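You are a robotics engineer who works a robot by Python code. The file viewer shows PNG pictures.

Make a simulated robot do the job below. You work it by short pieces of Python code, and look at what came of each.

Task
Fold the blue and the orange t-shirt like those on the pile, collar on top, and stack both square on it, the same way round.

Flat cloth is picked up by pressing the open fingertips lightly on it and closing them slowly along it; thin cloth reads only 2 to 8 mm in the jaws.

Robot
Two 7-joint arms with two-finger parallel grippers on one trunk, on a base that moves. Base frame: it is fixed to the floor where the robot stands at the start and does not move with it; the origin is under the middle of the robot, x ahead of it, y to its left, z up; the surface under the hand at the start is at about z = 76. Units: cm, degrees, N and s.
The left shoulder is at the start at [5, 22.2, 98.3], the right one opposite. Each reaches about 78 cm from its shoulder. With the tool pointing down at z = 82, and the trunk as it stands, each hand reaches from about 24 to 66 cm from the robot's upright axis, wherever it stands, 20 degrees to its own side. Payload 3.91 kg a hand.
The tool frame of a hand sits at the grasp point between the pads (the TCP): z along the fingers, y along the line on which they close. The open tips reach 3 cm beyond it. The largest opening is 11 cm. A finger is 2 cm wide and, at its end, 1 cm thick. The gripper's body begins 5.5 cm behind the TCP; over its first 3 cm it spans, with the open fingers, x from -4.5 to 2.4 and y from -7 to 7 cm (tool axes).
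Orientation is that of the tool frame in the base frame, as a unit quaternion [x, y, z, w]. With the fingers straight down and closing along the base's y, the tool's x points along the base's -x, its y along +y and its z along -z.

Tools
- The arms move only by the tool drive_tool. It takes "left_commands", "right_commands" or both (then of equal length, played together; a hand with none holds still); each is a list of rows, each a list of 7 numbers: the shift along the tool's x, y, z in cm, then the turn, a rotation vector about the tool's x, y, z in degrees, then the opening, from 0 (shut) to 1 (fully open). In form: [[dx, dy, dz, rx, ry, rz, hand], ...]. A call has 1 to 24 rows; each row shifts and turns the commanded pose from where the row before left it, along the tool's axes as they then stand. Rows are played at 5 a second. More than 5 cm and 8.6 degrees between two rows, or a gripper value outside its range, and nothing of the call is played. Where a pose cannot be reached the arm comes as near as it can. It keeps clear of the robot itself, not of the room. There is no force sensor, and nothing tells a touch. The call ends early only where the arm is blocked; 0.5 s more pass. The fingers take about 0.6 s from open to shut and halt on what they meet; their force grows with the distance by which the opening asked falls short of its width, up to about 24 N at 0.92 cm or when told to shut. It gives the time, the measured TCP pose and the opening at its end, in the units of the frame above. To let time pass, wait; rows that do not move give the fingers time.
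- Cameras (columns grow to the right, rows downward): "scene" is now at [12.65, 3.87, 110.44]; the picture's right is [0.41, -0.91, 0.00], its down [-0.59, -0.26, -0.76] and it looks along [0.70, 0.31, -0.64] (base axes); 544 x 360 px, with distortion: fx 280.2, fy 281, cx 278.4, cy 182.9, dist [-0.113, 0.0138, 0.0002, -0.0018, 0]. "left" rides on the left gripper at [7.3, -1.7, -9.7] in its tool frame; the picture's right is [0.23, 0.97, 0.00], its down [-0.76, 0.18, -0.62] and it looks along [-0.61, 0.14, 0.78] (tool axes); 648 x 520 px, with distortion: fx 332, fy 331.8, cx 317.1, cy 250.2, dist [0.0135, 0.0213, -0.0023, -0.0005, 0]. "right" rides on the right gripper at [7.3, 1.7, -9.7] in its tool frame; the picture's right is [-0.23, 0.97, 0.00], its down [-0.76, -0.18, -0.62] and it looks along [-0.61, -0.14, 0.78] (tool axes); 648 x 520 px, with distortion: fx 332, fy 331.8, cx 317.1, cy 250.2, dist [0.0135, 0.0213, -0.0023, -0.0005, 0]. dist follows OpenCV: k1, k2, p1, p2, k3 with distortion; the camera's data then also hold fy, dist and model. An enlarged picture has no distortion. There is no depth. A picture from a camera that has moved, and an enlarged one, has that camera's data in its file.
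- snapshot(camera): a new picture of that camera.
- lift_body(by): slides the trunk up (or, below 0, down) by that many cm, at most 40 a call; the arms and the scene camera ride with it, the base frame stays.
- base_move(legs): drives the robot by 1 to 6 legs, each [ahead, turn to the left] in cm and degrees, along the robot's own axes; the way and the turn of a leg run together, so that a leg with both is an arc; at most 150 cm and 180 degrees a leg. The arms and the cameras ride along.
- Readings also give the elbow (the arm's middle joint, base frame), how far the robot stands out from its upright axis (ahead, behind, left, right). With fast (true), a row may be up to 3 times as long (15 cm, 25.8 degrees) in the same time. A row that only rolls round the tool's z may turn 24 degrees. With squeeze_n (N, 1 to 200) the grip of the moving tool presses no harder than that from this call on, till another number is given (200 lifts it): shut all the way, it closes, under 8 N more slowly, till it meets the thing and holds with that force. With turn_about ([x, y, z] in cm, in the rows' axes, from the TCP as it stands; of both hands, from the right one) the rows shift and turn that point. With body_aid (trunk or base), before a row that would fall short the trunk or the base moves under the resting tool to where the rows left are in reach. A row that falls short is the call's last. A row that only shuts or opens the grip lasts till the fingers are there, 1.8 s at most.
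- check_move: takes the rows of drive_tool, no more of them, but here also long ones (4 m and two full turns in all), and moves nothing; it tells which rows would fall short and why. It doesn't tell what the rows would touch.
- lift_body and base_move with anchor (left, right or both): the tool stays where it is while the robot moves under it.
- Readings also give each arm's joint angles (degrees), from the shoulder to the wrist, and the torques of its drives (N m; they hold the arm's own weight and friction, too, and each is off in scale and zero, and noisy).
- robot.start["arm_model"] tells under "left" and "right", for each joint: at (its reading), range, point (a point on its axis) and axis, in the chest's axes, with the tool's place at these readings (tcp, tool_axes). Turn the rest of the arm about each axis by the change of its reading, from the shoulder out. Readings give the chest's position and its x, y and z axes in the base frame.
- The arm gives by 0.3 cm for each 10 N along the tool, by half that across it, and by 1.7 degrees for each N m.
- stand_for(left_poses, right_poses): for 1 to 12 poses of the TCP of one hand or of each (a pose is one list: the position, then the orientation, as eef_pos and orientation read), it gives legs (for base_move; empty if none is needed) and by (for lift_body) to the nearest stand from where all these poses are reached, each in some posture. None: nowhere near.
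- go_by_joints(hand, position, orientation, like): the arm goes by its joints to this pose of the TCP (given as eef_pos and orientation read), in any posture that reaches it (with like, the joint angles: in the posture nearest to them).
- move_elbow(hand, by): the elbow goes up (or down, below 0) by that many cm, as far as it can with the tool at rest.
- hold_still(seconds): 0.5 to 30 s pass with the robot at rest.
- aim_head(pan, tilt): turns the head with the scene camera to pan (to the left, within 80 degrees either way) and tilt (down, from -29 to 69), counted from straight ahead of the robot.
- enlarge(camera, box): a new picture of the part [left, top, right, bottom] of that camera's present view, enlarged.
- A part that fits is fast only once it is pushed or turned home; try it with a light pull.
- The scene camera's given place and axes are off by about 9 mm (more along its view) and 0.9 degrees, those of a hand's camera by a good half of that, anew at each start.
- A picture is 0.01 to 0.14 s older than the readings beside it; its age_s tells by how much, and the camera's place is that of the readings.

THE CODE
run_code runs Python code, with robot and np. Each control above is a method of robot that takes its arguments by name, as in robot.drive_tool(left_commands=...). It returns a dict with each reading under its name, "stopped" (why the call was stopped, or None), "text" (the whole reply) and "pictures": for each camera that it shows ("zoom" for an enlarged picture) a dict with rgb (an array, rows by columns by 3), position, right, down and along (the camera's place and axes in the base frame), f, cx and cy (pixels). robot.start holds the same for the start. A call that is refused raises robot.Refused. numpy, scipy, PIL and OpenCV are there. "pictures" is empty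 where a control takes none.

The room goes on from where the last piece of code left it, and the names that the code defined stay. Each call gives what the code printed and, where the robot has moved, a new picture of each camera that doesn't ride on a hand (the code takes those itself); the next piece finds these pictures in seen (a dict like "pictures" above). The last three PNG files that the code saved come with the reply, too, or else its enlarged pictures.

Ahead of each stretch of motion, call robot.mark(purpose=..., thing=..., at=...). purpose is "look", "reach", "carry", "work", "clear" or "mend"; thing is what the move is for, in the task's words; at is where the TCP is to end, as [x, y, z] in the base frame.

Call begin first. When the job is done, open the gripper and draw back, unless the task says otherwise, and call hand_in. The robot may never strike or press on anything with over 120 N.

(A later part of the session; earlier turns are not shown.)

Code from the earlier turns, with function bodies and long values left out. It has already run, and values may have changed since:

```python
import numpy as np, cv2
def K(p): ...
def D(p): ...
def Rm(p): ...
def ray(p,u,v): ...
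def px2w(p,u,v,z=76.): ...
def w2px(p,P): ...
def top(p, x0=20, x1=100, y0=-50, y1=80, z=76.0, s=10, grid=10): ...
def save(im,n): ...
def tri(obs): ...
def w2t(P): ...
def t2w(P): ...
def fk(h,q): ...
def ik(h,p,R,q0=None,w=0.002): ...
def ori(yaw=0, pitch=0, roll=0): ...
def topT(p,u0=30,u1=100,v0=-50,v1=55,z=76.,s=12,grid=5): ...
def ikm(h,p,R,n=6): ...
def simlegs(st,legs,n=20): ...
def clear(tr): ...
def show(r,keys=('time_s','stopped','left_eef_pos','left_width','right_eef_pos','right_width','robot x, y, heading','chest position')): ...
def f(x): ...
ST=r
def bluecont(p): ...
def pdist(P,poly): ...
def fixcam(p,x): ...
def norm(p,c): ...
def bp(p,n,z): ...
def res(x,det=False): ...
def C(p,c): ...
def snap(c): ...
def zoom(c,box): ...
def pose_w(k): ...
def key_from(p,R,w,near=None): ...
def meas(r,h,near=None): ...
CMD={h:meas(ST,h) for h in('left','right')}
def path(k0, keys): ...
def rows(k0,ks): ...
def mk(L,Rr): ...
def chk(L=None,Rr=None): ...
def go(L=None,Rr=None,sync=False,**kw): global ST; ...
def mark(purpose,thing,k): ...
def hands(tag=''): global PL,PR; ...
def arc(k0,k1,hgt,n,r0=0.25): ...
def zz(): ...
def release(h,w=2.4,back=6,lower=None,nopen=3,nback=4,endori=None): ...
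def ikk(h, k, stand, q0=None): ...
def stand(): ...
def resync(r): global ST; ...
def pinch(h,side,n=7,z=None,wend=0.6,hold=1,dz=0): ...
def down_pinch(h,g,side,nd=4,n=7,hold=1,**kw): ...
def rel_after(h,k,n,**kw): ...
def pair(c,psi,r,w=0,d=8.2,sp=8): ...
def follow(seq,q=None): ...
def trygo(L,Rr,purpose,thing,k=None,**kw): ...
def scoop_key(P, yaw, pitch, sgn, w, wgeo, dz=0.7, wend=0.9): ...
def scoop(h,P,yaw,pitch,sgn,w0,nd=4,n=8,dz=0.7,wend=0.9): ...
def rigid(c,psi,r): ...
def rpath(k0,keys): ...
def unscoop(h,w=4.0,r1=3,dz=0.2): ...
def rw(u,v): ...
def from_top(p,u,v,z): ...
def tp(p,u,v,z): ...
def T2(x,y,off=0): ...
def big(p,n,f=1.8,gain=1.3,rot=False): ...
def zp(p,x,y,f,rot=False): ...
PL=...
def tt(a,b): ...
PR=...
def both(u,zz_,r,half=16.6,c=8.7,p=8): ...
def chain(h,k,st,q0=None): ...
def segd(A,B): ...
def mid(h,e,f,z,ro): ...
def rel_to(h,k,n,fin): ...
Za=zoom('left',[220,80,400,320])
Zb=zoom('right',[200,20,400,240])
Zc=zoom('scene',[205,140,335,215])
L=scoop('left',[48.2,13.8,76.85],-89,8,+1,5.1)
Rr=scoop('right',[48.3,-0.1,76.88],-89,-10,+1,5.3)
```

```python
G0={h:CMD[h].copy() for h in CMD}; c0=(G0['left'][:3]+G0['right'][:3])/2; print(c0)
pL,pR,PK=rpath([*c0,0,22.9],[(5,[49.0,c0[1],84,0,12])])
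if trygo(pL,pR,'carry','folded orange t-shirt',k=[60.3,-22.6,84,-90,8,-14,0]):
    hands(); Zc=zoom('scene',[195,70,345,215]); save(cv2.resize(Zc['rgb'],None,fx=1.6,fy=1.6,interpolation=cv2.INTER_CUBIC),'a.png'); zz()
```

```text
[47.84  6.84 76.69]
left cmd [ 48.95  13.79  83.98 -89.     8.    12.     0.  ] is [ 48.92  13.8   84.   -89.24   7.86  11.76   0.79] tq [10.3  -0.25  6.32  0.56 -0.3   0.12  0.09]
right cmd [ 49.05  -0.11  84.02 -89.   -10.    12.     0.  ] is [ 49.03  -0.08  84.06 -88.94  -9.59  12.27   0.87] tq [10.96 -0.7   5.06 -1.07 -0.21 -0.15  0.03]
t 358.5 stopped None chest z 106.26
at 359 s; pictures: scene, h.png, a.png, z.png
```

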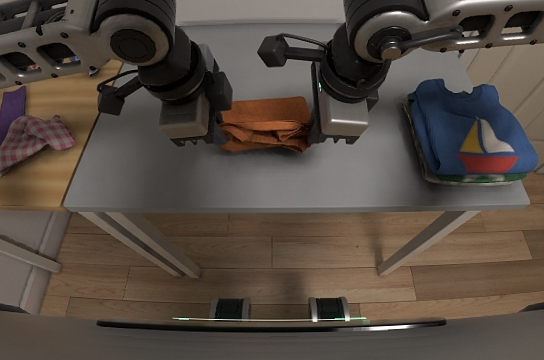

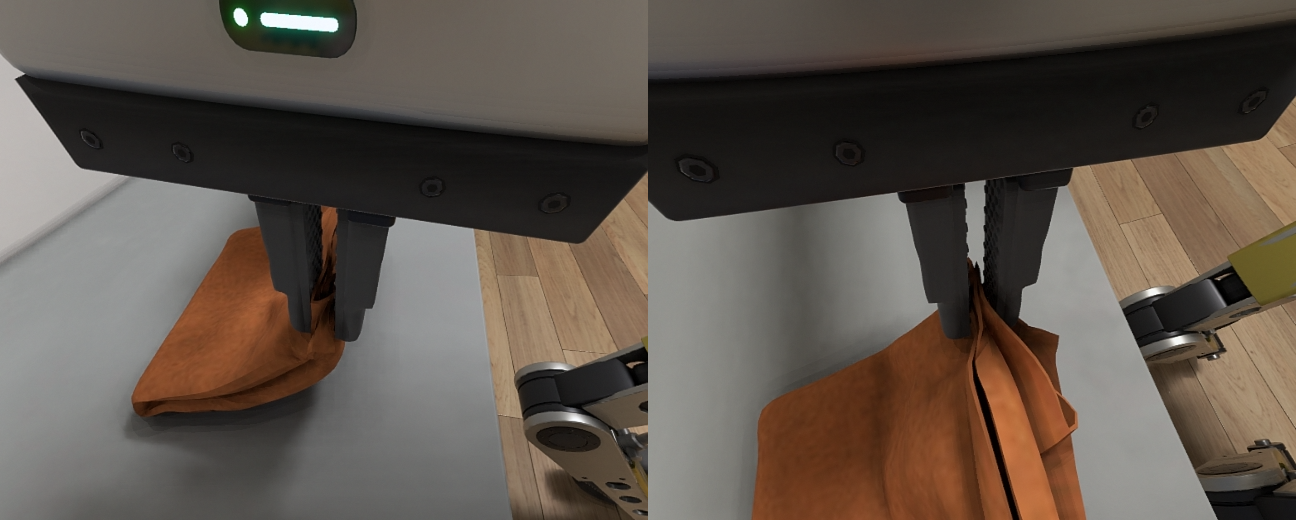

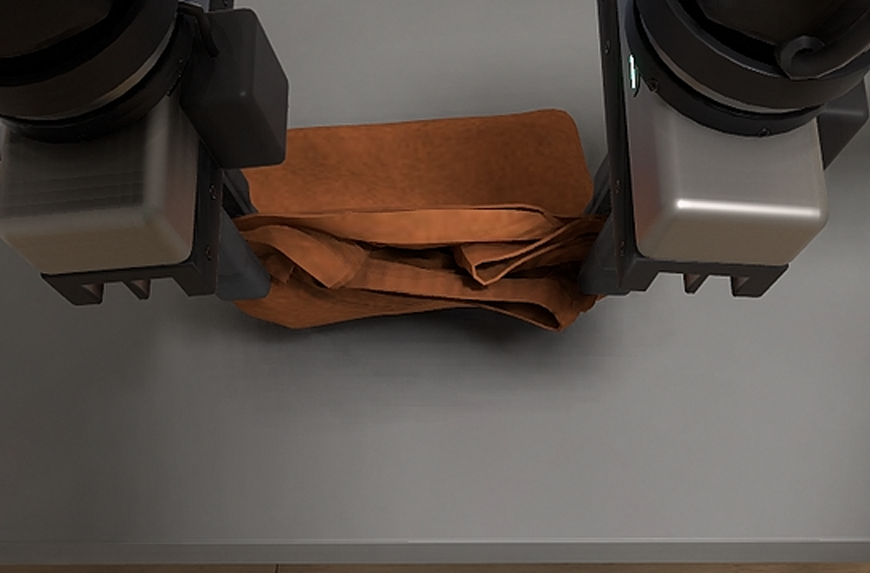

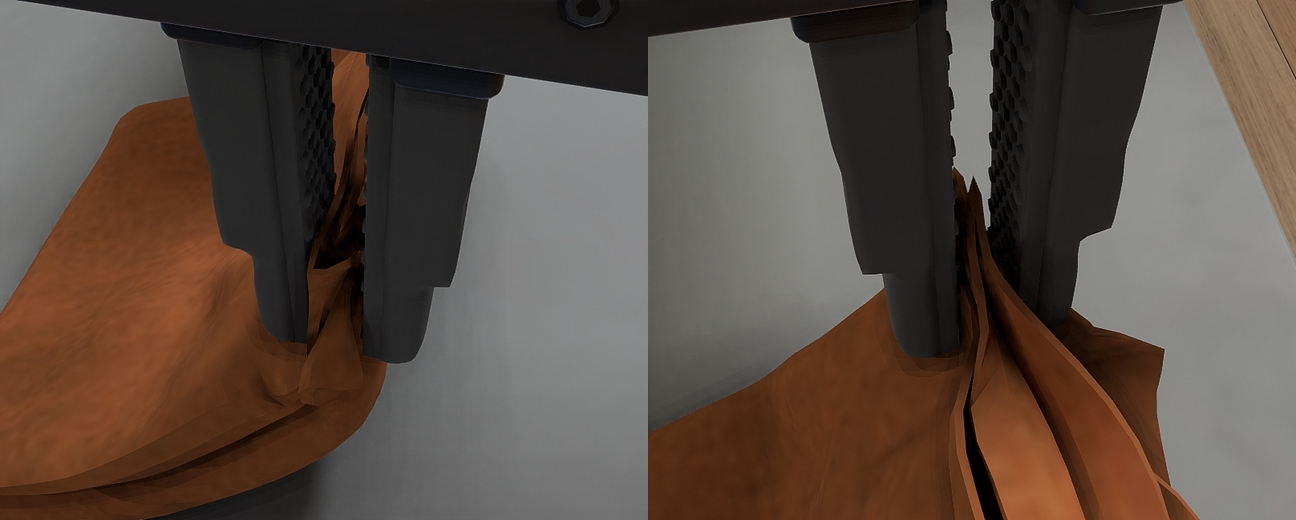

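```python
S=snap('scene'); Zp=zoom('scene',[390,60,544,200]); save(cv2.resize(Zp['rgb'],None,fx=1.8,fy=1.8,interpolation=cv2.INTER_CUBIC),'a.png')
for st in [(20.3,3.2,-24,106.3),(20.3,3.2,-24,117),(20.3,3.2,-24,126),(19,3,-30,117),(21,2.5,-28,117)]:
    print(st)
    for c,r in [([44.5,-29.6,104],0),([47.5,-29.6,98],-6),([53,-29.6,92],-12),([59.8,-29.6,84.5],-14),([59.8,-29.6,84.5],-25),([59.8,-29.6,84.5],-32)]:
        a,b=rigid(c,-1,r); qa,ea=ikk('left',a,st); qb,eb=ikk('right',b,st); print('  ',c,r,qa.round(0),round(ea,2),qb.round(0),round(eb,2))
```

```text
(20.3, 3.2, -24, 106.3)
   [44.5, -29.6, 104] 0 [110.  -7. -73.  83. 105. -99.  29.] 0.0 [117.  60. -88. 100. -61. 109. -66.] 0.0
   [47.5, -29.6, 98] -6 [100.  -3. -76.  85. 101. -95.  24.] 0.0 [111.  55. -93.  96. -65. 105. -68.] 0.0
   [53, -29.6, 92] -12 [ 91.   2. -78.  78.  99. -92.  13.] 0.0 [102.  42. -96.  81. -69. 103. -73.] 0.0
   [59.8, -29.6, 84.5] -14 [ 83.   3. -80.  65.  94. -89.  -3.] 0.0 [ 92.  27. -97.  56. -74.  99. -83.] 0.0
   [59.8, -29.6, 84.5] -25 [ 81.   0. -76.  54. 100. -93. -11.] 0.0 [ 90.  14. -96.  34. -76. 112. -91.] 0.01
   [59.8, -29.6, 84.5] -32 [ 79.  -3. -73.  45. 103. -97. -15.] 0.0 [  91.   -0. -145.   10.  -35.  115. -105.] 0.56
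(20.3, 3.2, -24, 117)
   [44.5, -29.6, 104] 0 [ 97.  -6. -80.  93.  93. -93.  33.] 0.0 [110.  66. -97. 110. -69.  94. -68.] 0.0
   [47.5, -29.6, 98] -6 [ 87.  -1. -82.  90.  89. -88.  25.] 0.0 [ 102.   57. -101.  102.  -72.   90.  -70.] 0.0
   [53, -29.6, 92] -12 [ 79.   3. -84.  80.  89. -84.  10.] 0.0 [  93.   43. -102.   82.  -74.   90.  -75.] 0.0
   [59.8, -29.6, 84.5] -14 [ 73.   1. -84.  60.  87. -80.  -9.] 0.0 [ 82.  24. -99.  50. -77.  89. -87.] 0.0
   [59.8, -29.6, 84.5] -25 [ 71.  -3. -79.  46.  94. -85. -19.] 0.0 [  78.    6.  -97.   16.  -81.  103. -101.] 0.03
   [59.8, -29.6, 84.5] -32 [ 70.  -7. -75.  33.  97. -90. -27.] 0.01 [  78.    1. -102.    8.  -79.  106. -104.] 1.69
(20.3, 3.2, -24, 126)
   [44.5, -29.6, 104] 0 [ 85.  -5. -86.  95.  81. -88.  34.] 0.0 [ 102.   67. -105.  113.  -78.   81.  -70.] 0.0
   [47.5, -29.6, 98] -6 [ 77.  -0. -88.  89.  79. -82.  24.] 0.0 [  94.   56. -108.  101.  -79.   78.  -72.] 0.0
   [53, -29.6, 92] -12 [ 70.   2. -88.  74.  82. -77.   6.] 0.0 [  84.   40. -105.   77.  -78.   80.  -79.] 0.0
   [59.8, -29.6, 84.5] -14 [ 64.  -4. -86.  46.  83. -72. -17.] 0.0 [ 71.  15. -98.  33. -80.  83. -96.] 0.01
   [59.8, -29.6, 84.5] -25 [ 64. -13. -78.  22.  90. -79. -34.] 0.01 [  70.    2. -100.    8.  -80.   92. -106.] 1.8
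   [59.8, -29.6, 84.5] -32 [ 65. -18. -76.   8.  95. -82. -43.] 1.08 [  70.    1. -103.    8.  -79.   95. -104.] 3.62
(19, 3, -30, 117)
   [44.5, -29.6, 104] 0 [ 97.   3. -80.  98.  93. -93.  36.] 0.0 [106.  54. -95. 103. -69.  93. -70.] 0.0
   [47.5, -29.6, 98] -6 [ 87.   8. -82.  96.  90. -88.  28.] 0.0 [ 99.  45. -99.  93. -72.  91. -73.] 0.0
   [53, -29.6, 92] -12 [ 80.  12. -83.  85.  89. -83.  13.] 0.0 [ 91.  30. -99.  70. -74.  92. -79.] 0.0
   [59.8, -29.6, 84.5] -14 [ 73.  11. -84.  66.  88. -79.  -6.] 0.0 [ 80.   4. -96.  24. -80.  93. -99.] 0.01
   [59.8, -29.6, 84.5] -25 [ 70.   8. -79.  54.  96. -84. -16.] 0.0 [  79.   -5. -100.    8.  -80.  100. -105.] 2.42
   [59.8, -29.6, 84.5] -32 [ 69.   5. -76.  44.  99. -89. -22.] 0.0 [  79.   -6. -102.    8.  -80.  103. -103.] 4.22
(21, 2.5, -28, 117)
   [44.5, -29.6, 104] 0 [ 97.  -1. -80.  99.  94. -93.  38.] 0.0 [108.  60. -96. 109. -69.  93. -68.] 0.0
   [47.5, -29.6, 98] -6 [ 87.   5. -83.  97.  90. -88.  30.] 0.0 [ 101.   52. -100.  100.  -72.   90.  -70.] 0.0
   [53, -29.6, 92] -12 [ 79.  10. -84.  87.  89. -83.  15.] 0.0 [  92.   37. -101.   80.  -74.   90.  -75.] 0.0
   [59.8, -29.6, 84.5] -14 [ 72.   9. -85.  70.  87. -79.  -3.] 0.0 [ 81.  17. -99.  47. -78.  90. -89.] 0.0
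   [59.8, -29.6, 84.5] -25 [ 70.   7. -80.  58.  95. -83. -12.] 0.0 [  78.   -3.  -97.    8.  -83.  103. -105.] 0.39
   [59.8, -29.6, 84.5] -32 [ 69.   4. -77.  49.  99. -87. -18.] 0.0 [  78.   -4. -103.    8.  -79.  106. -103.] 2.17
at 359 s; pictures: a.png
```

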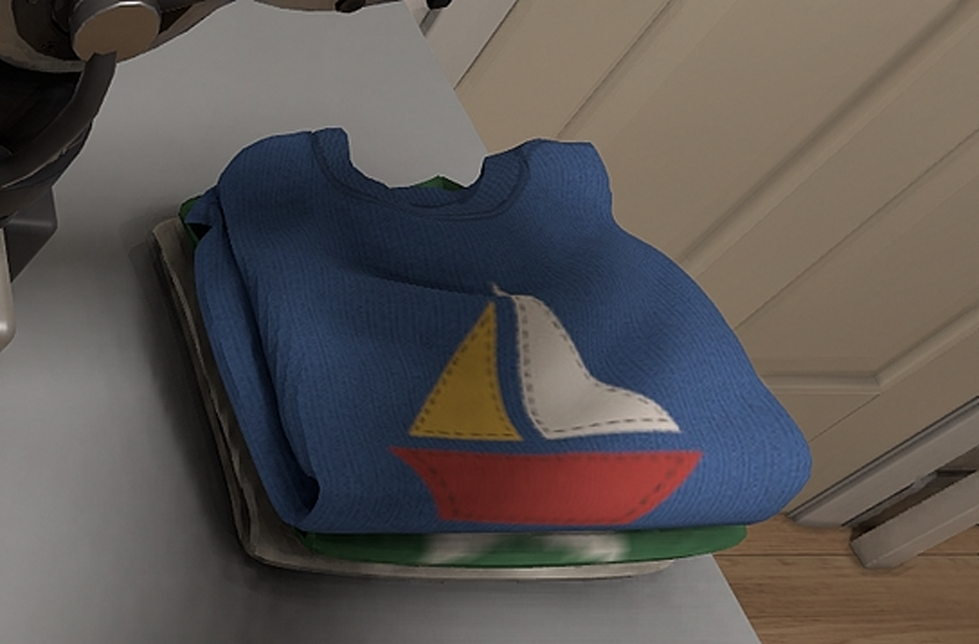

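```python
for st in [(21,3.5,-20,106.3),(21.5,3.3,-20,106.3)]:
    for c,r in [([44.5,-29.6,104],0),([47,-29.6,98.6],-8),([59.7,-29.6,84.8],-25),([59.7,-29.6,84.8],-30),([63,-29.6,90],-15)]:
        a,b=rigid(c,-1,r); qa,ea=ikk('left',a,st); qb,eb=ikk('right',b,st); print('  ',c,r,qa.round(0),round(ea,2),qb.round(0),round(eb,2))
pL,pR,PK2=rpath(PK,[(4,[51.5,6.8,92,0,5]),(8,[51,3,100.5,3,1]),(12,[47.5,-7,104,11,0]),(18,[44.8,-17.5,104,19,0])])
chk(pL,pR)
```

```text
[44.5, -29.6, 104] 0 [111. -13. -72.  79. 104. -99.  26.] 0.0 [120.  67. -88. 105. -60. 111. -64.] 0.0
   [47, -29.6, 98.6] -8 [101.  -8. -74.  80. 103. -95.  22.] 0.0 [113.  62. -94. 100. -63. 108. -66.] 0.0
   [59.7, -29.6, 84.8] -25 [ 81.  -8. -75.  47.  99. -94. -13.] 0.0 [ 91.  27. -98.  49. -73. 110. -84.] 0.0
   [59.7, -29.6, 84.8] -30 [ 81. -10. -73.  40. 101. -97. -17.] 0.0 [ 90.  21. -98.  39. -74. 115. -88.] 0.01
   [63, -29.6, 90] -15 [ 89.  -8. -76.  47.  96. -96. -13.] 0.0 [ 97.  27. -95.  49. -73. 107. -85.] 0.0
   [44.5, -29.6, 104] 0 [111. -13. -72.  80. 104. -99.  27.] 0.0 [120.  68. -88. 106. -60. 111. -64.] 0.0
   [47, -29.6, 98.6] -8 [101.  -8. -74.  81. 103. -95.  23.] 0.0 [113.  63. -94. 101. -63. 108. -65.] 0.0
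   [59.7, -29.6, 84.8] -25 [ 81.  -7. -76.  50.  99. -94. -12.] 0.0 [ 91.  28. -98.  52. -72. 109. -83.] 0.0
   [59.7, -29.6, 84.8] -30 [ 80.  -9. -74.  43. 101. -97. -15.] 0.0 [ 90.  23. -98.  42. -74. 114. -86.] 0.0
   [63, -29.6, 90] -15 [ 89.  -7. -76.  50.  96. -96. -11.] 0.0 [ 97.  28. -95.  52. -73. 107. -83.] 0.0
left_commands 18 max step 3.33 2.32
right_commands 18 max step 3.05 2.32
every row is in reach
at 359 s; pictures: scene
```

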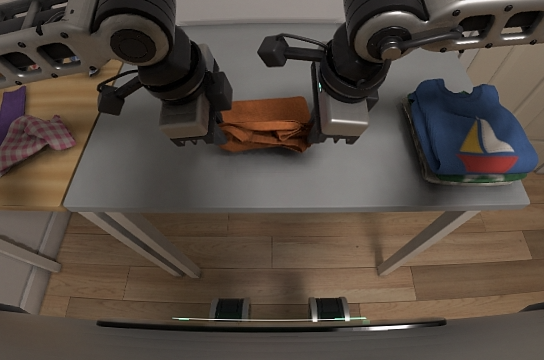

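```python
if trygo(pL,pR,'carry','folded orange t-shirt',k=[59.7,-22.6,84.8,-90,8,-25,0]):
    PK=PK2; hands(); S=snap('scene'); save(cv2.resize(S['rgb'],None,fx=2,fy=2,interpolation=cv2.INTER_CUBIC),'s.png'); print(ST['left_elbow'],w2t(ST['right_elbow']))
```

```text
left cmd [ 42.49 -10.94 103.98 -70.     8.     0.     0.  ] is [ 42.59 -10.93 103.87 -70.     7.61  -0.03   0.78] tq [ 9.97  3.98  6.26 -2.48 -0.13  0.22  0.08]
right cmd [ 47.11 -24.06 104.02 -70.   -10.     0.     0.  ] is [ 47.25 -23.97 104.21 -70.21  -9.72  -0.04   0.82] tq [ 7.92 -3.86  4.45 -2.2   0.09 -0.15 -0.07]
t 362.8 stopped None chest z 106.22
[38.18, 26.16, 119.03] [ 27.63 -43.49 113.1 ]
at 363 s; pictures: scene, h.png, s.png
```

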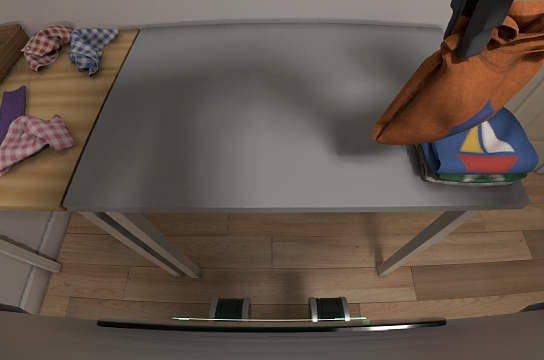

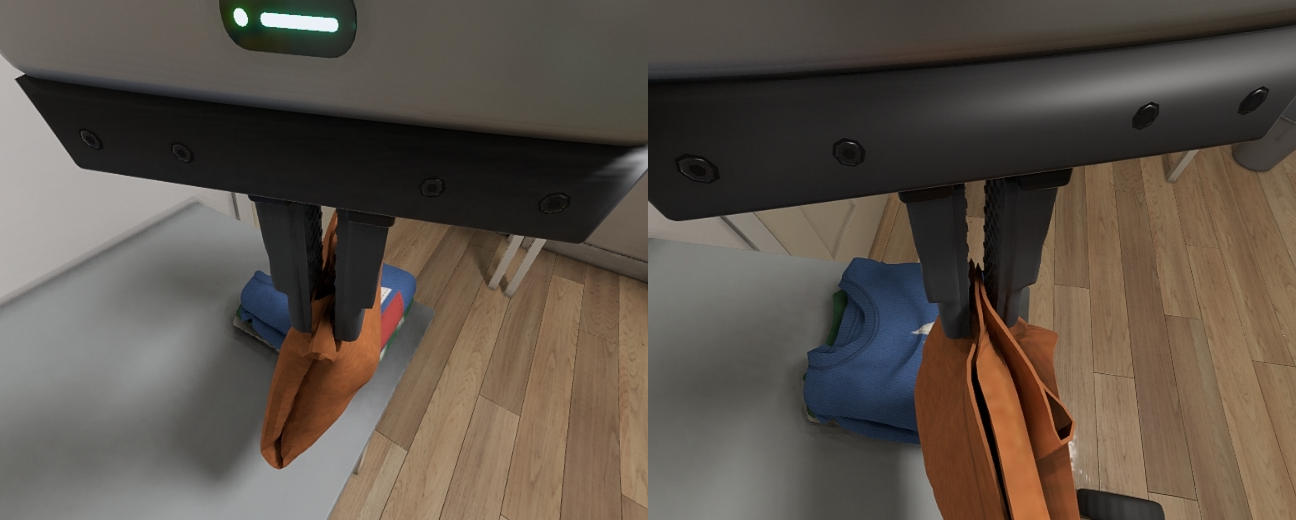

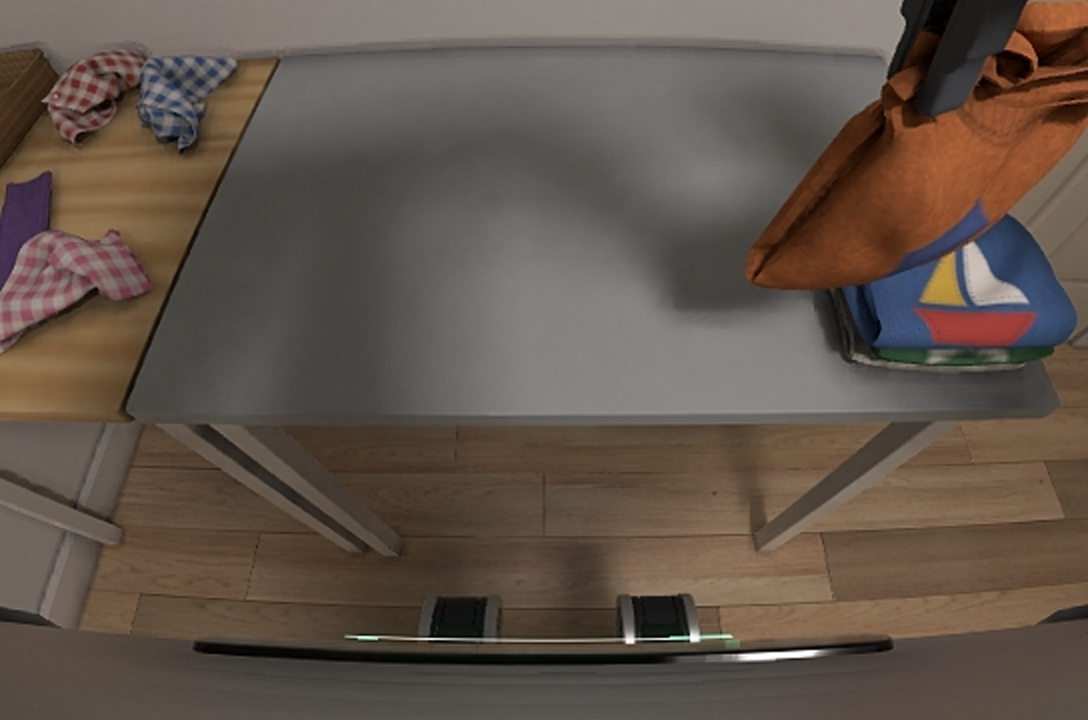

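```python
X,e=tri([zp(S,754,279,2),(PL,*rw(278,467))]); X=w2t(X); print(X,e, X-CMD['left'][:3])
if X[2]>86.5:
    mark('carry','folded orange t-shirt',[59.7,-22.6,84.8,-90,8,-25,0])
    resync(robot.base_move(legs=[[10.6,-20]]))
    hands(); S=snap('scene'); save(cv2.resize(S['rgb'],None,fx=2,fy=2,interpolation=cv2.INTER_CUBIC),'s.png')
```

```text
[44.48 -7.73 88.77] [0.08, 0.08] [  1.99   3.22 -15.21]
None t 365.0 stand [ 21.04   3.24 -20.01 106.39] {'left': array([ 45.35, -22.79, 103.96, -89.86,   7.64,  -0.11,   0.  ]), 'right': array([ 45.2 , -36.75, 104.2 , -90.25,  -9.77,  -0.08,   0.  ])}
at 365 s; pictures: scene, h.png, s.png
```

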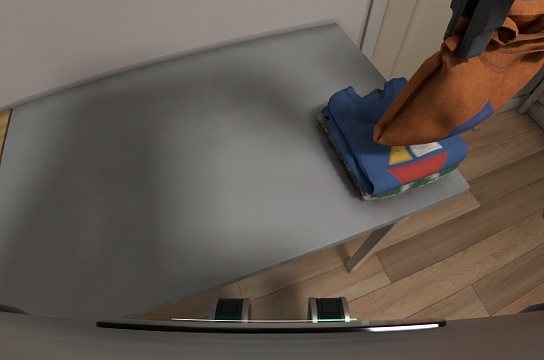

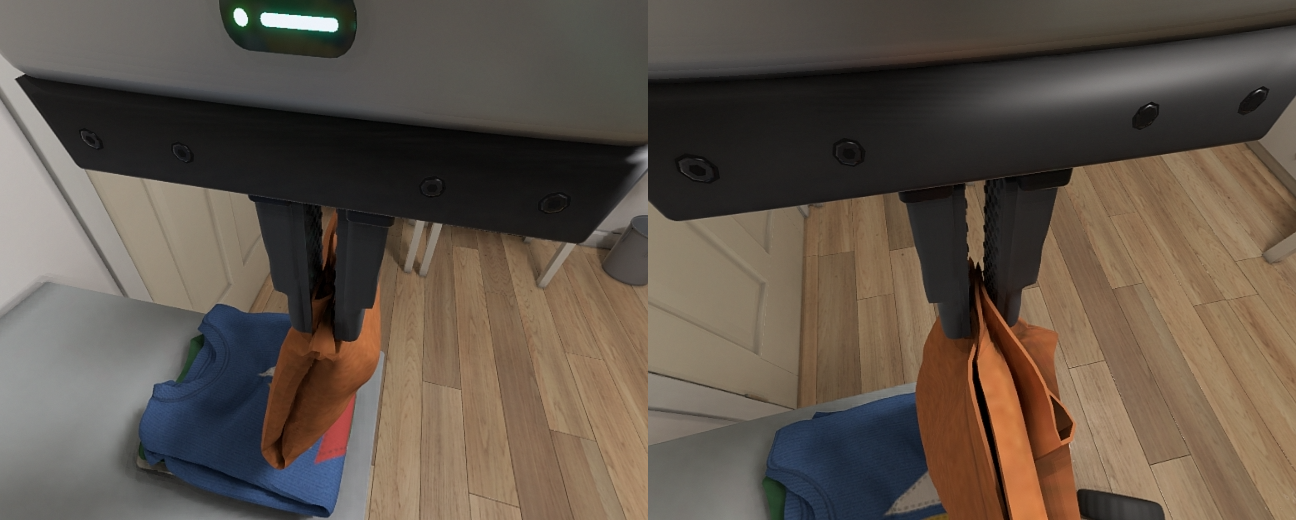

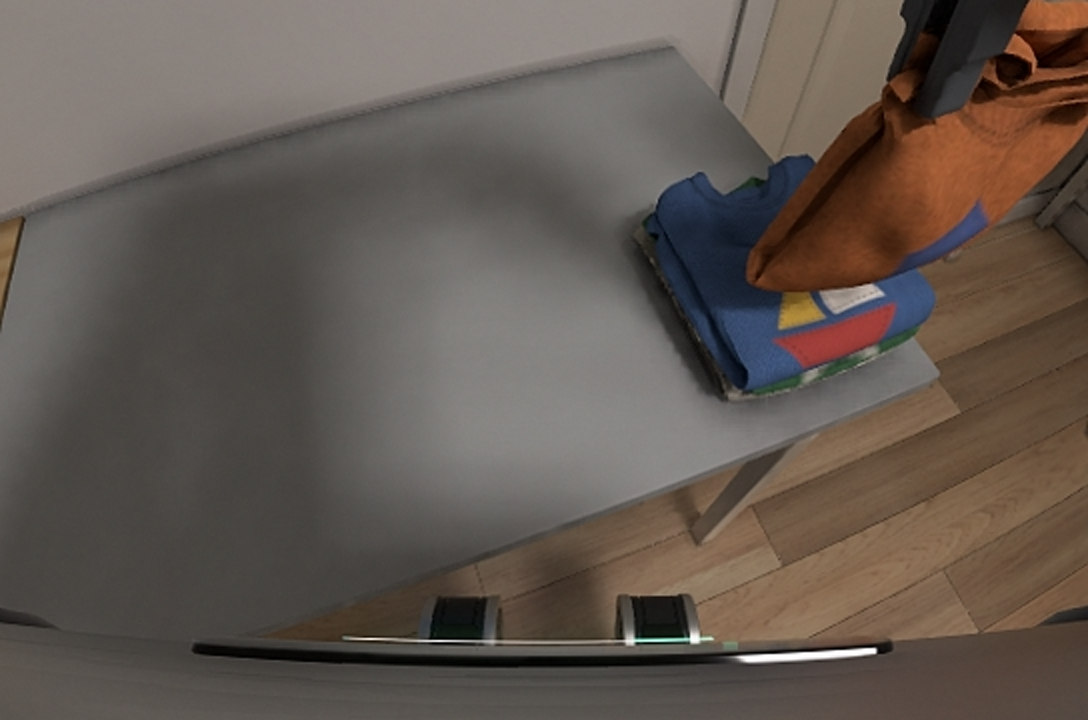

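```python
Z1=zoom('scene',[305,65,485,210]); Z2=zoom('left',[250,0,530,230])
save(cv2.resize(Z1['rgb'],None,fx=1.8,fy=1.8,interpolation=cv2.INTER_CUBIC),'a.png'); save(cv2.resize(np.ascontiguousarray(Z2['rgb'][::-1,::-1]),None,fx=1.5,fy=1.5,interpolation=cv2.INTER_CUBIC),'b.png')
save(np.hstack([topT(S,38,72,-44,-14,82.5,18,2),topT(PL,38,72,-44,-14,82.5,18,2)]),'t.png')
```

```text
at 365 s; pictures: a.png, b.png, t.png
```

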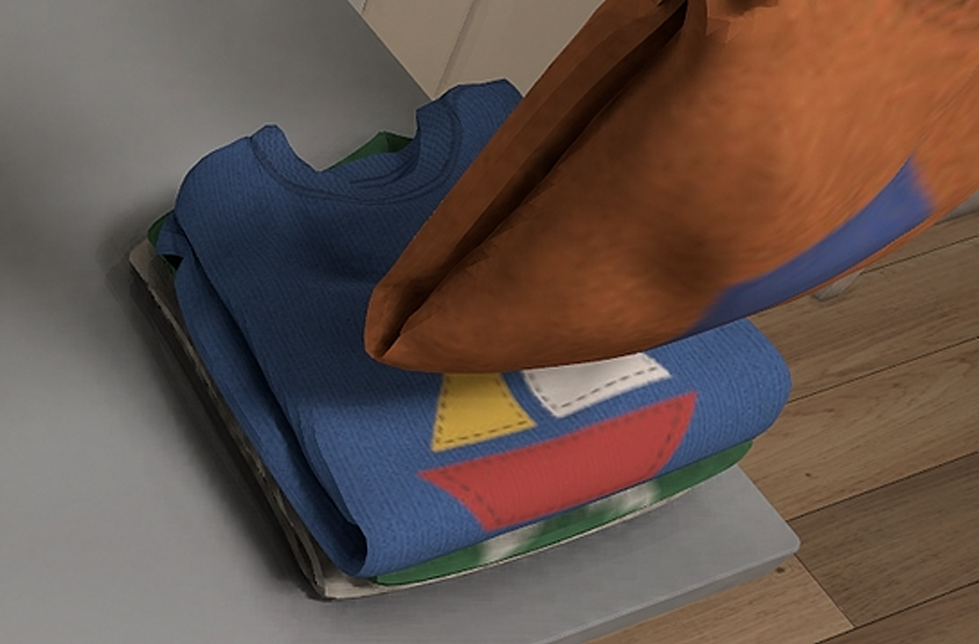

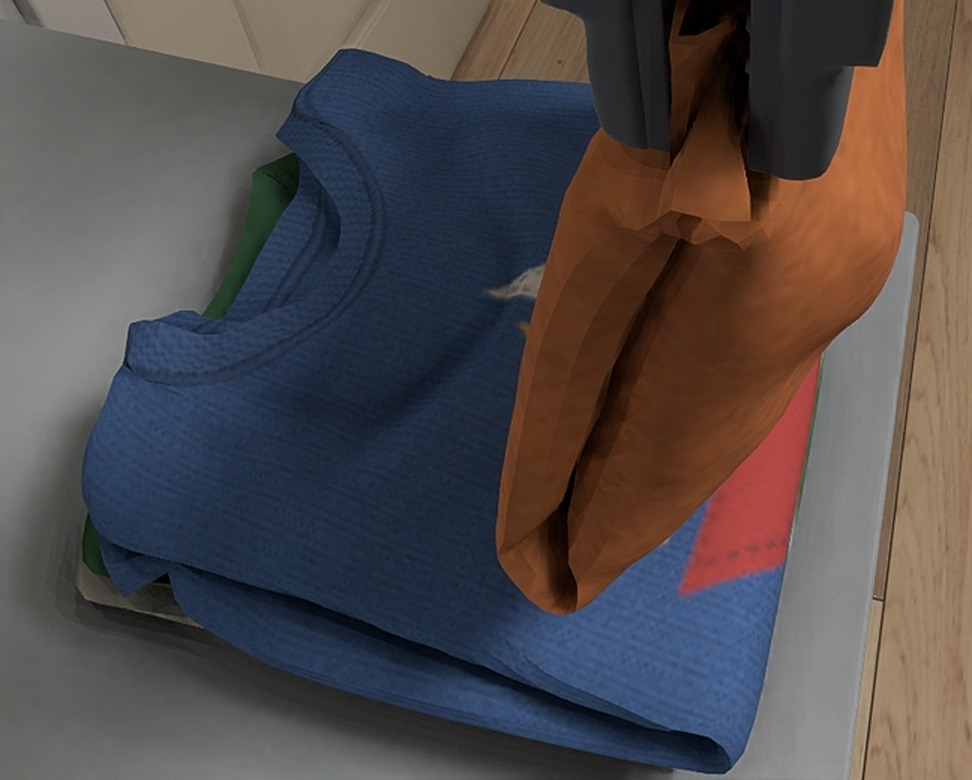

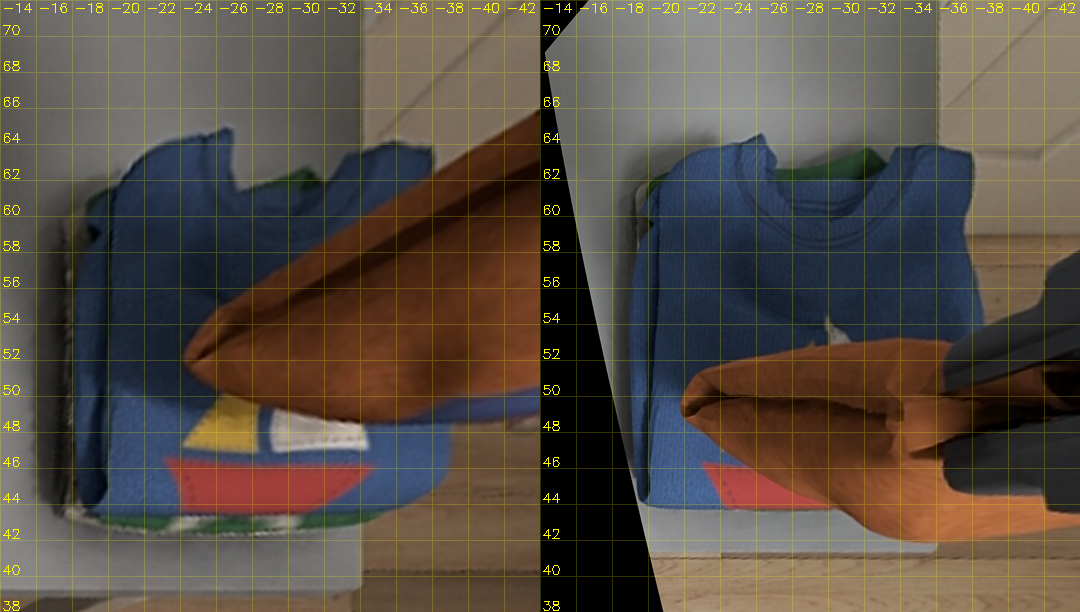

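```python
G0={'left':np.r_[CMD['left'][:3],-90,8,0,0],'right':np.r_[CMD['right'][:3],-90,-10,0,0]}
G0['left'][:3]=[45.3,-22.83,104.05]; G0['right'][:3]=[45.3,-36.72,104.15]
c0=(G0['left'][:3]+G0['right'][:3])/2; print(c0)
pL,pR,PK=rpath([*c0,0,0],[(4,[43.7,-30.7,99.5,2.5,-3]),(6,[44.7,-30.7,97.4,2.5,-6]),(10,[49.0,-30.5,94.5,2.5,-12])])
if trygo(pL,pR,'carry','folded orange t-shirt',k=[59.4,-23,84.4,-87.5,8,-28,0]):
    hands(); S=snap('scene'); Z1=zoom('scene',[305,40,525,210]); save(cv2.resize(Z1['rgb'],None,fx=1.8,fy=1.8,interpolation=cv2.INTER_CUBIC),'a.png')
    save(np.hstack([topT(S,38,72,-44,-14,82.5,18,2),topT(PL,38,72,-44,-14,82.5,18,2)]),'t.png')
```

```text
[ 45.3  -29.77 104.1 ]
left cmd [ 48.7  -23.56  94.45 -87.5    8.   -12.     0.  ] is [ 48.69 -23.46  94.44 -87.58   7.95 -11.66   0.8 ] tq [11.55  1.8   6.68 -1.28  0.19  0.2   0.06]
right cmd [ 49.3  -37.44  94.55 -87.5  -10.   -12.     0.  ] is [ 49.12 -37.27  94.47 -87.32  -9.93 -11.53   0.82] tq [10.95 -1.58  5.36 -1.17  0.25  0.05  0.08]
t 368.1 stopped None chest z 106.24
at 369 s; pictures: scene, h.png, a.png, t.png
```

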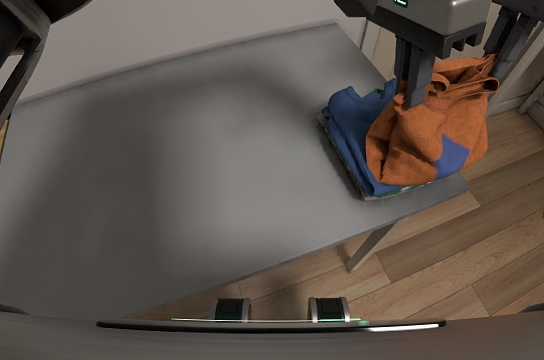

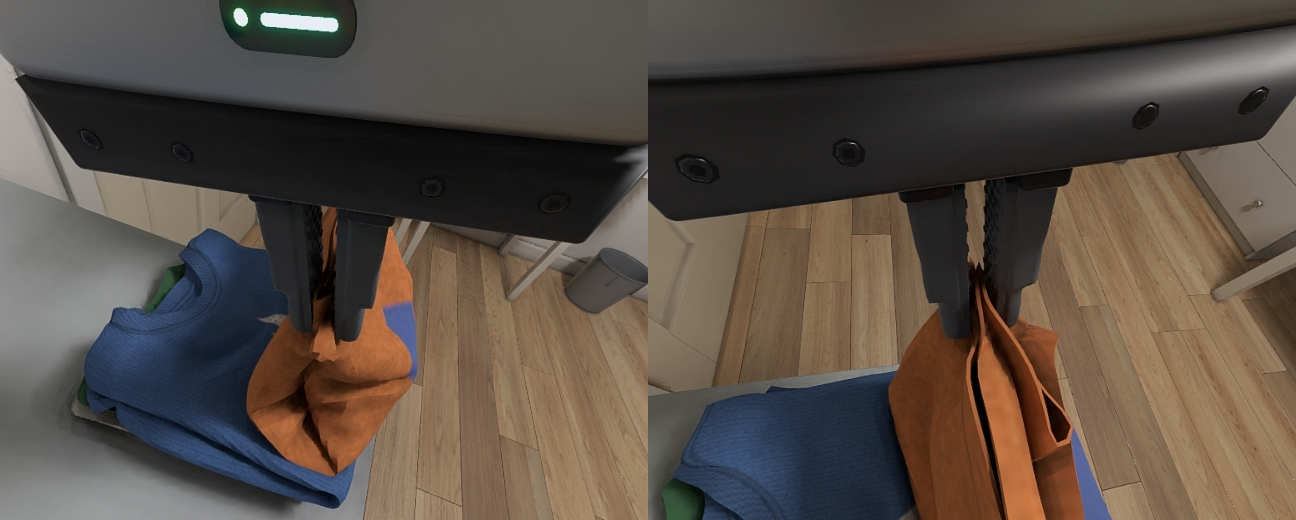

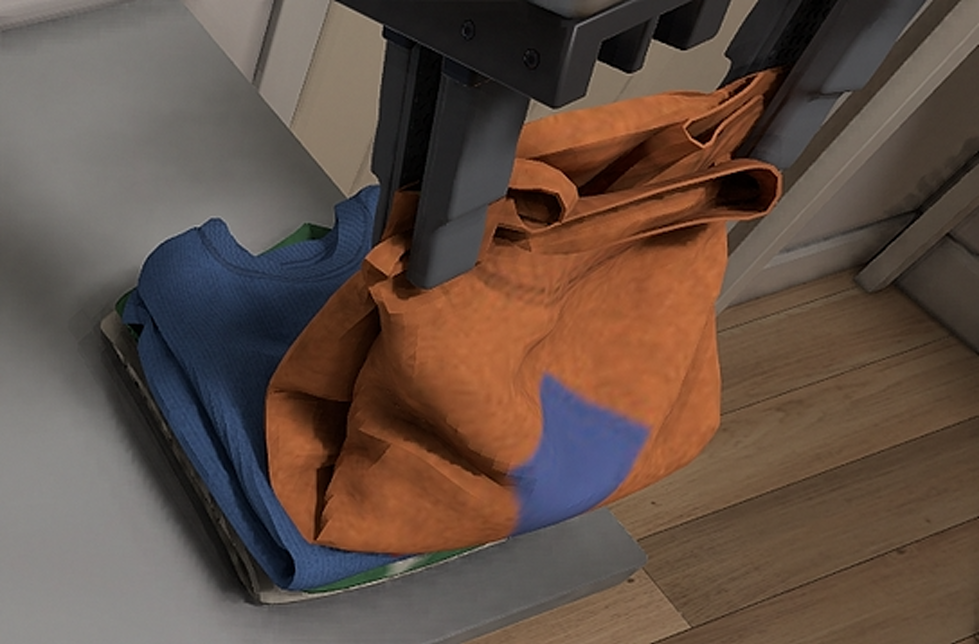

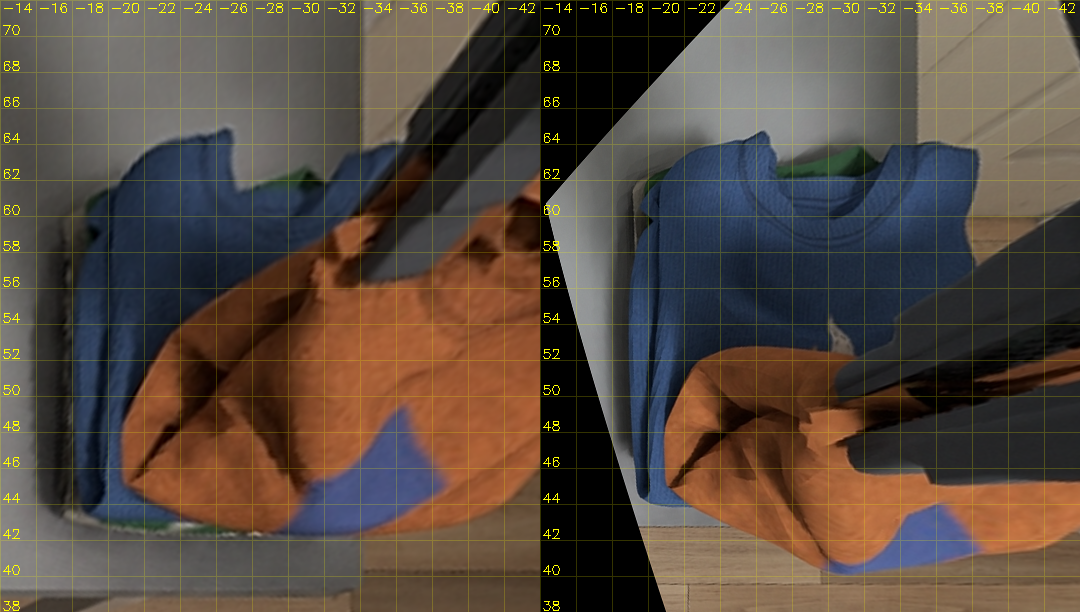

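```python
pL,pR,PK2=rpath(PK,[(4,[54,-30.25,92.0,2.5,-17]),(8,[58,-30.05,87.8,2.5,-23]),(11,[60.0,-29.95,84.9,2.5,-27])])
if trygo(pL,pR,'carry','folded orange t-shirt'):
    PK=PK2; hands(); S=snap('scene'); Z1=zoom('scene',[305,40,525,210]); save(cv2.resize(Z1['rgb'],None,fx=1.8,fy=1.8,interpolation=cv2.INTER_CUBIC),'a.png')
    save(np.hstack([topT(S,38,72,-44,-14,84.5,18,2),topT(PL,38,72,-44,-14,84.5,18,2)]),'t.png')
```

```text
left cmd [ 59.7  -23.01  84.85 -87.5    8.   -27.     0.  ] is [ 59.7  -22.97  84.83 -88.     8.39 -26.9    0.8 ] tq [14.37 -0.55  4.97  1.07  0.33  0.06  0.12]
right cmd [ 60.3  -36.89  84.95 -87.5  -10.   -27.     0.  ] is [ 60.32 -36.87  84.97 -87.43 -10.09 -26.88   0.82] tq [15.6   0.11  2.64 -1.22  0.06  0.28 -0.03]
t 375.7 stopped None chest z 106.25
at 376 s; pictures: scene, h.png, a.png, t.png
```

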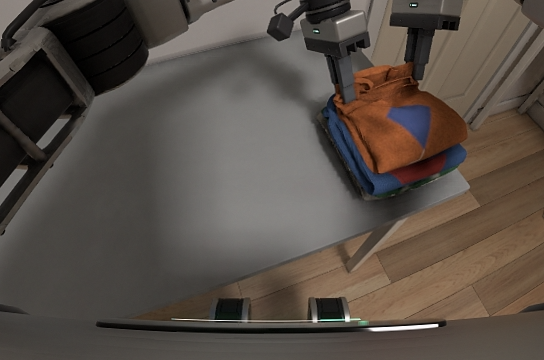

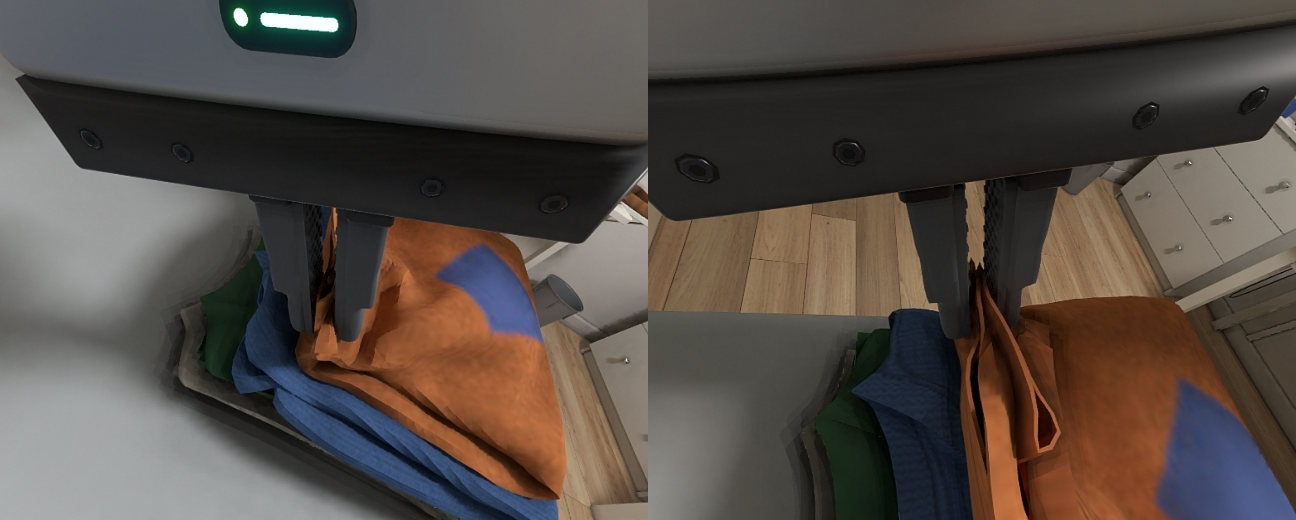

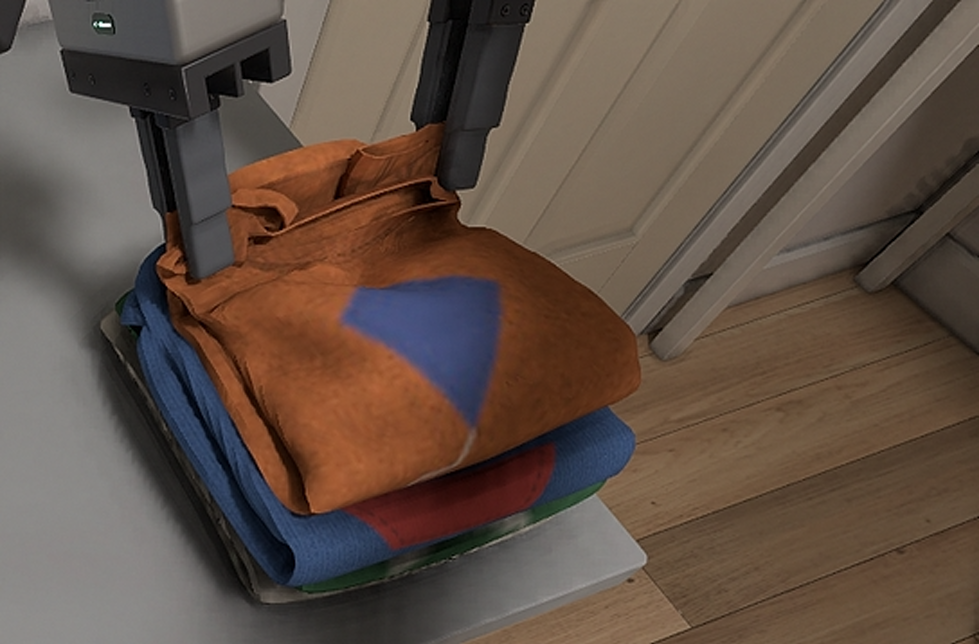

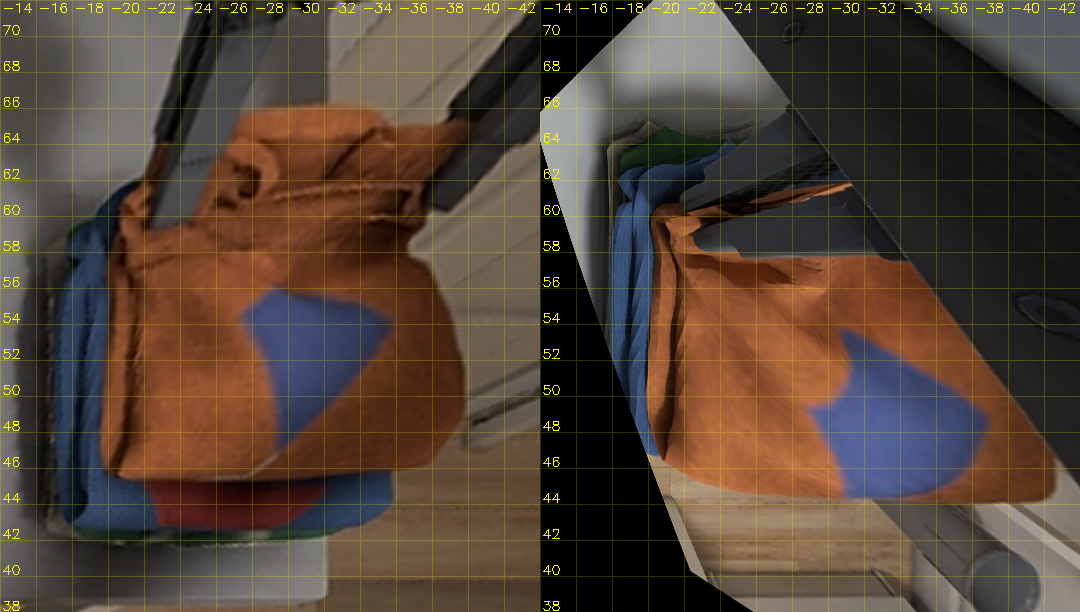

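```python
def relp(h):
    k0=CMD[h].copy(); y=ori(*k0[3:6])[:,1]; near=k0[:3]-y*0.4
    k1=k0.copy(); k1[6]=3.2; k1[5]=-25; k1[:3]=near+[0.1,0,0.7]+ori(*k1[3:6])[:,1]*1.6
    k2=k1.copy(); k2[:3]=[k0[0]+4.6,k0[1]+0.2,86.6]; k2[5]=-15
    k3=k2.copy(); k3[:3]=[k0[0]+5.6,k0[1]+0.2,93]; k3[5]=-3
    return path(k0,[(4,k1),(5,k1+[0.2,0,0.05,0,0,0.5,0]),(10,k2),(14,k3)])
L=relp('left'); Rr=relp('right'); print(np.array(L).round(1))
if trygo(L,Rr,'clear','orange t-shirt on the pile'):
    hands(); S=snap('scene'); Z1=zoom('scene',[305,40,525,210]); save(cv2.resize(Z1['rgb'],None,fx=1.8,fy=1.8,interpolation=cv2.INTER_CUBIC),'a.png')
    save(np.hstack([topT(S,38,72,-44,-14,85,18,2),topT(PL,38,72,-44,-14,85,18,2)]),'t.png')
```

```text
[[ 59.9 -23.   84.9 -87.5   8.  -26.6   0.7]
 [ 60.3 -23.   84.9 -87.5   8.  -26.1   1.8]
 [ 60.6 -23.   85.  -87.5   8.  -25.5   2.8]
 [ 60.9 -23.   85.1 -87.5   8.  -25.    3.2]
 [ 61.1 -23.   85.1 -87.5   8.  -24.5   3.2]
 [ 61.5 -22.9  85.2 -87.5   8.  -23.4   3.2]
 [ 62.2 -22.9  85.4 -87.5   8.  -21.8   3.2]
 [ 63.  -22.9  85.7 -87.5   8.  -19.7   3.2]
 [ 63.8 -22.8  86.1 -87.5   8.  -17.4   3.2]
 [ 64.3 -22.8  86.6 -87.5   8.  -15.    3.2]
 [ 64.6 -22.8  87.8 -87.5   8.  -12.    3.2]
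 [ 64.9 -22.8  89.8 -87.5   8.   -8.3   3.2]
 [ 65.2 -22.8  91.8 -87.5   8.   -4.9   3.2]
 [ 65.3 -22.8  93.  -87.5   8.   -3.    3.2]]
left cmd [ 65.3  -22.81  93.   -87.5    8.    -3.     3.2 ] is [ 65.4  -22.72  92.93 -87.28   8.03  -2.94   3.19] tq [13.72  0.46  5.32 -1.28  0.06  0.12  0.05]
right cmd [ 65.9  -36.69  93.   -87.5  -10.    -3.     3.2 ] is [ 65.89 -36.72  93.04 -87.29  -9.93  -3.08   3.18] tq [14.17 -0.88  4.1  -1.02  0.19 -0.07  0.02]
t 379.5 stopped None chest z 106.25
at 380 s; pictures: scene, h.png, a.png, t.png
```

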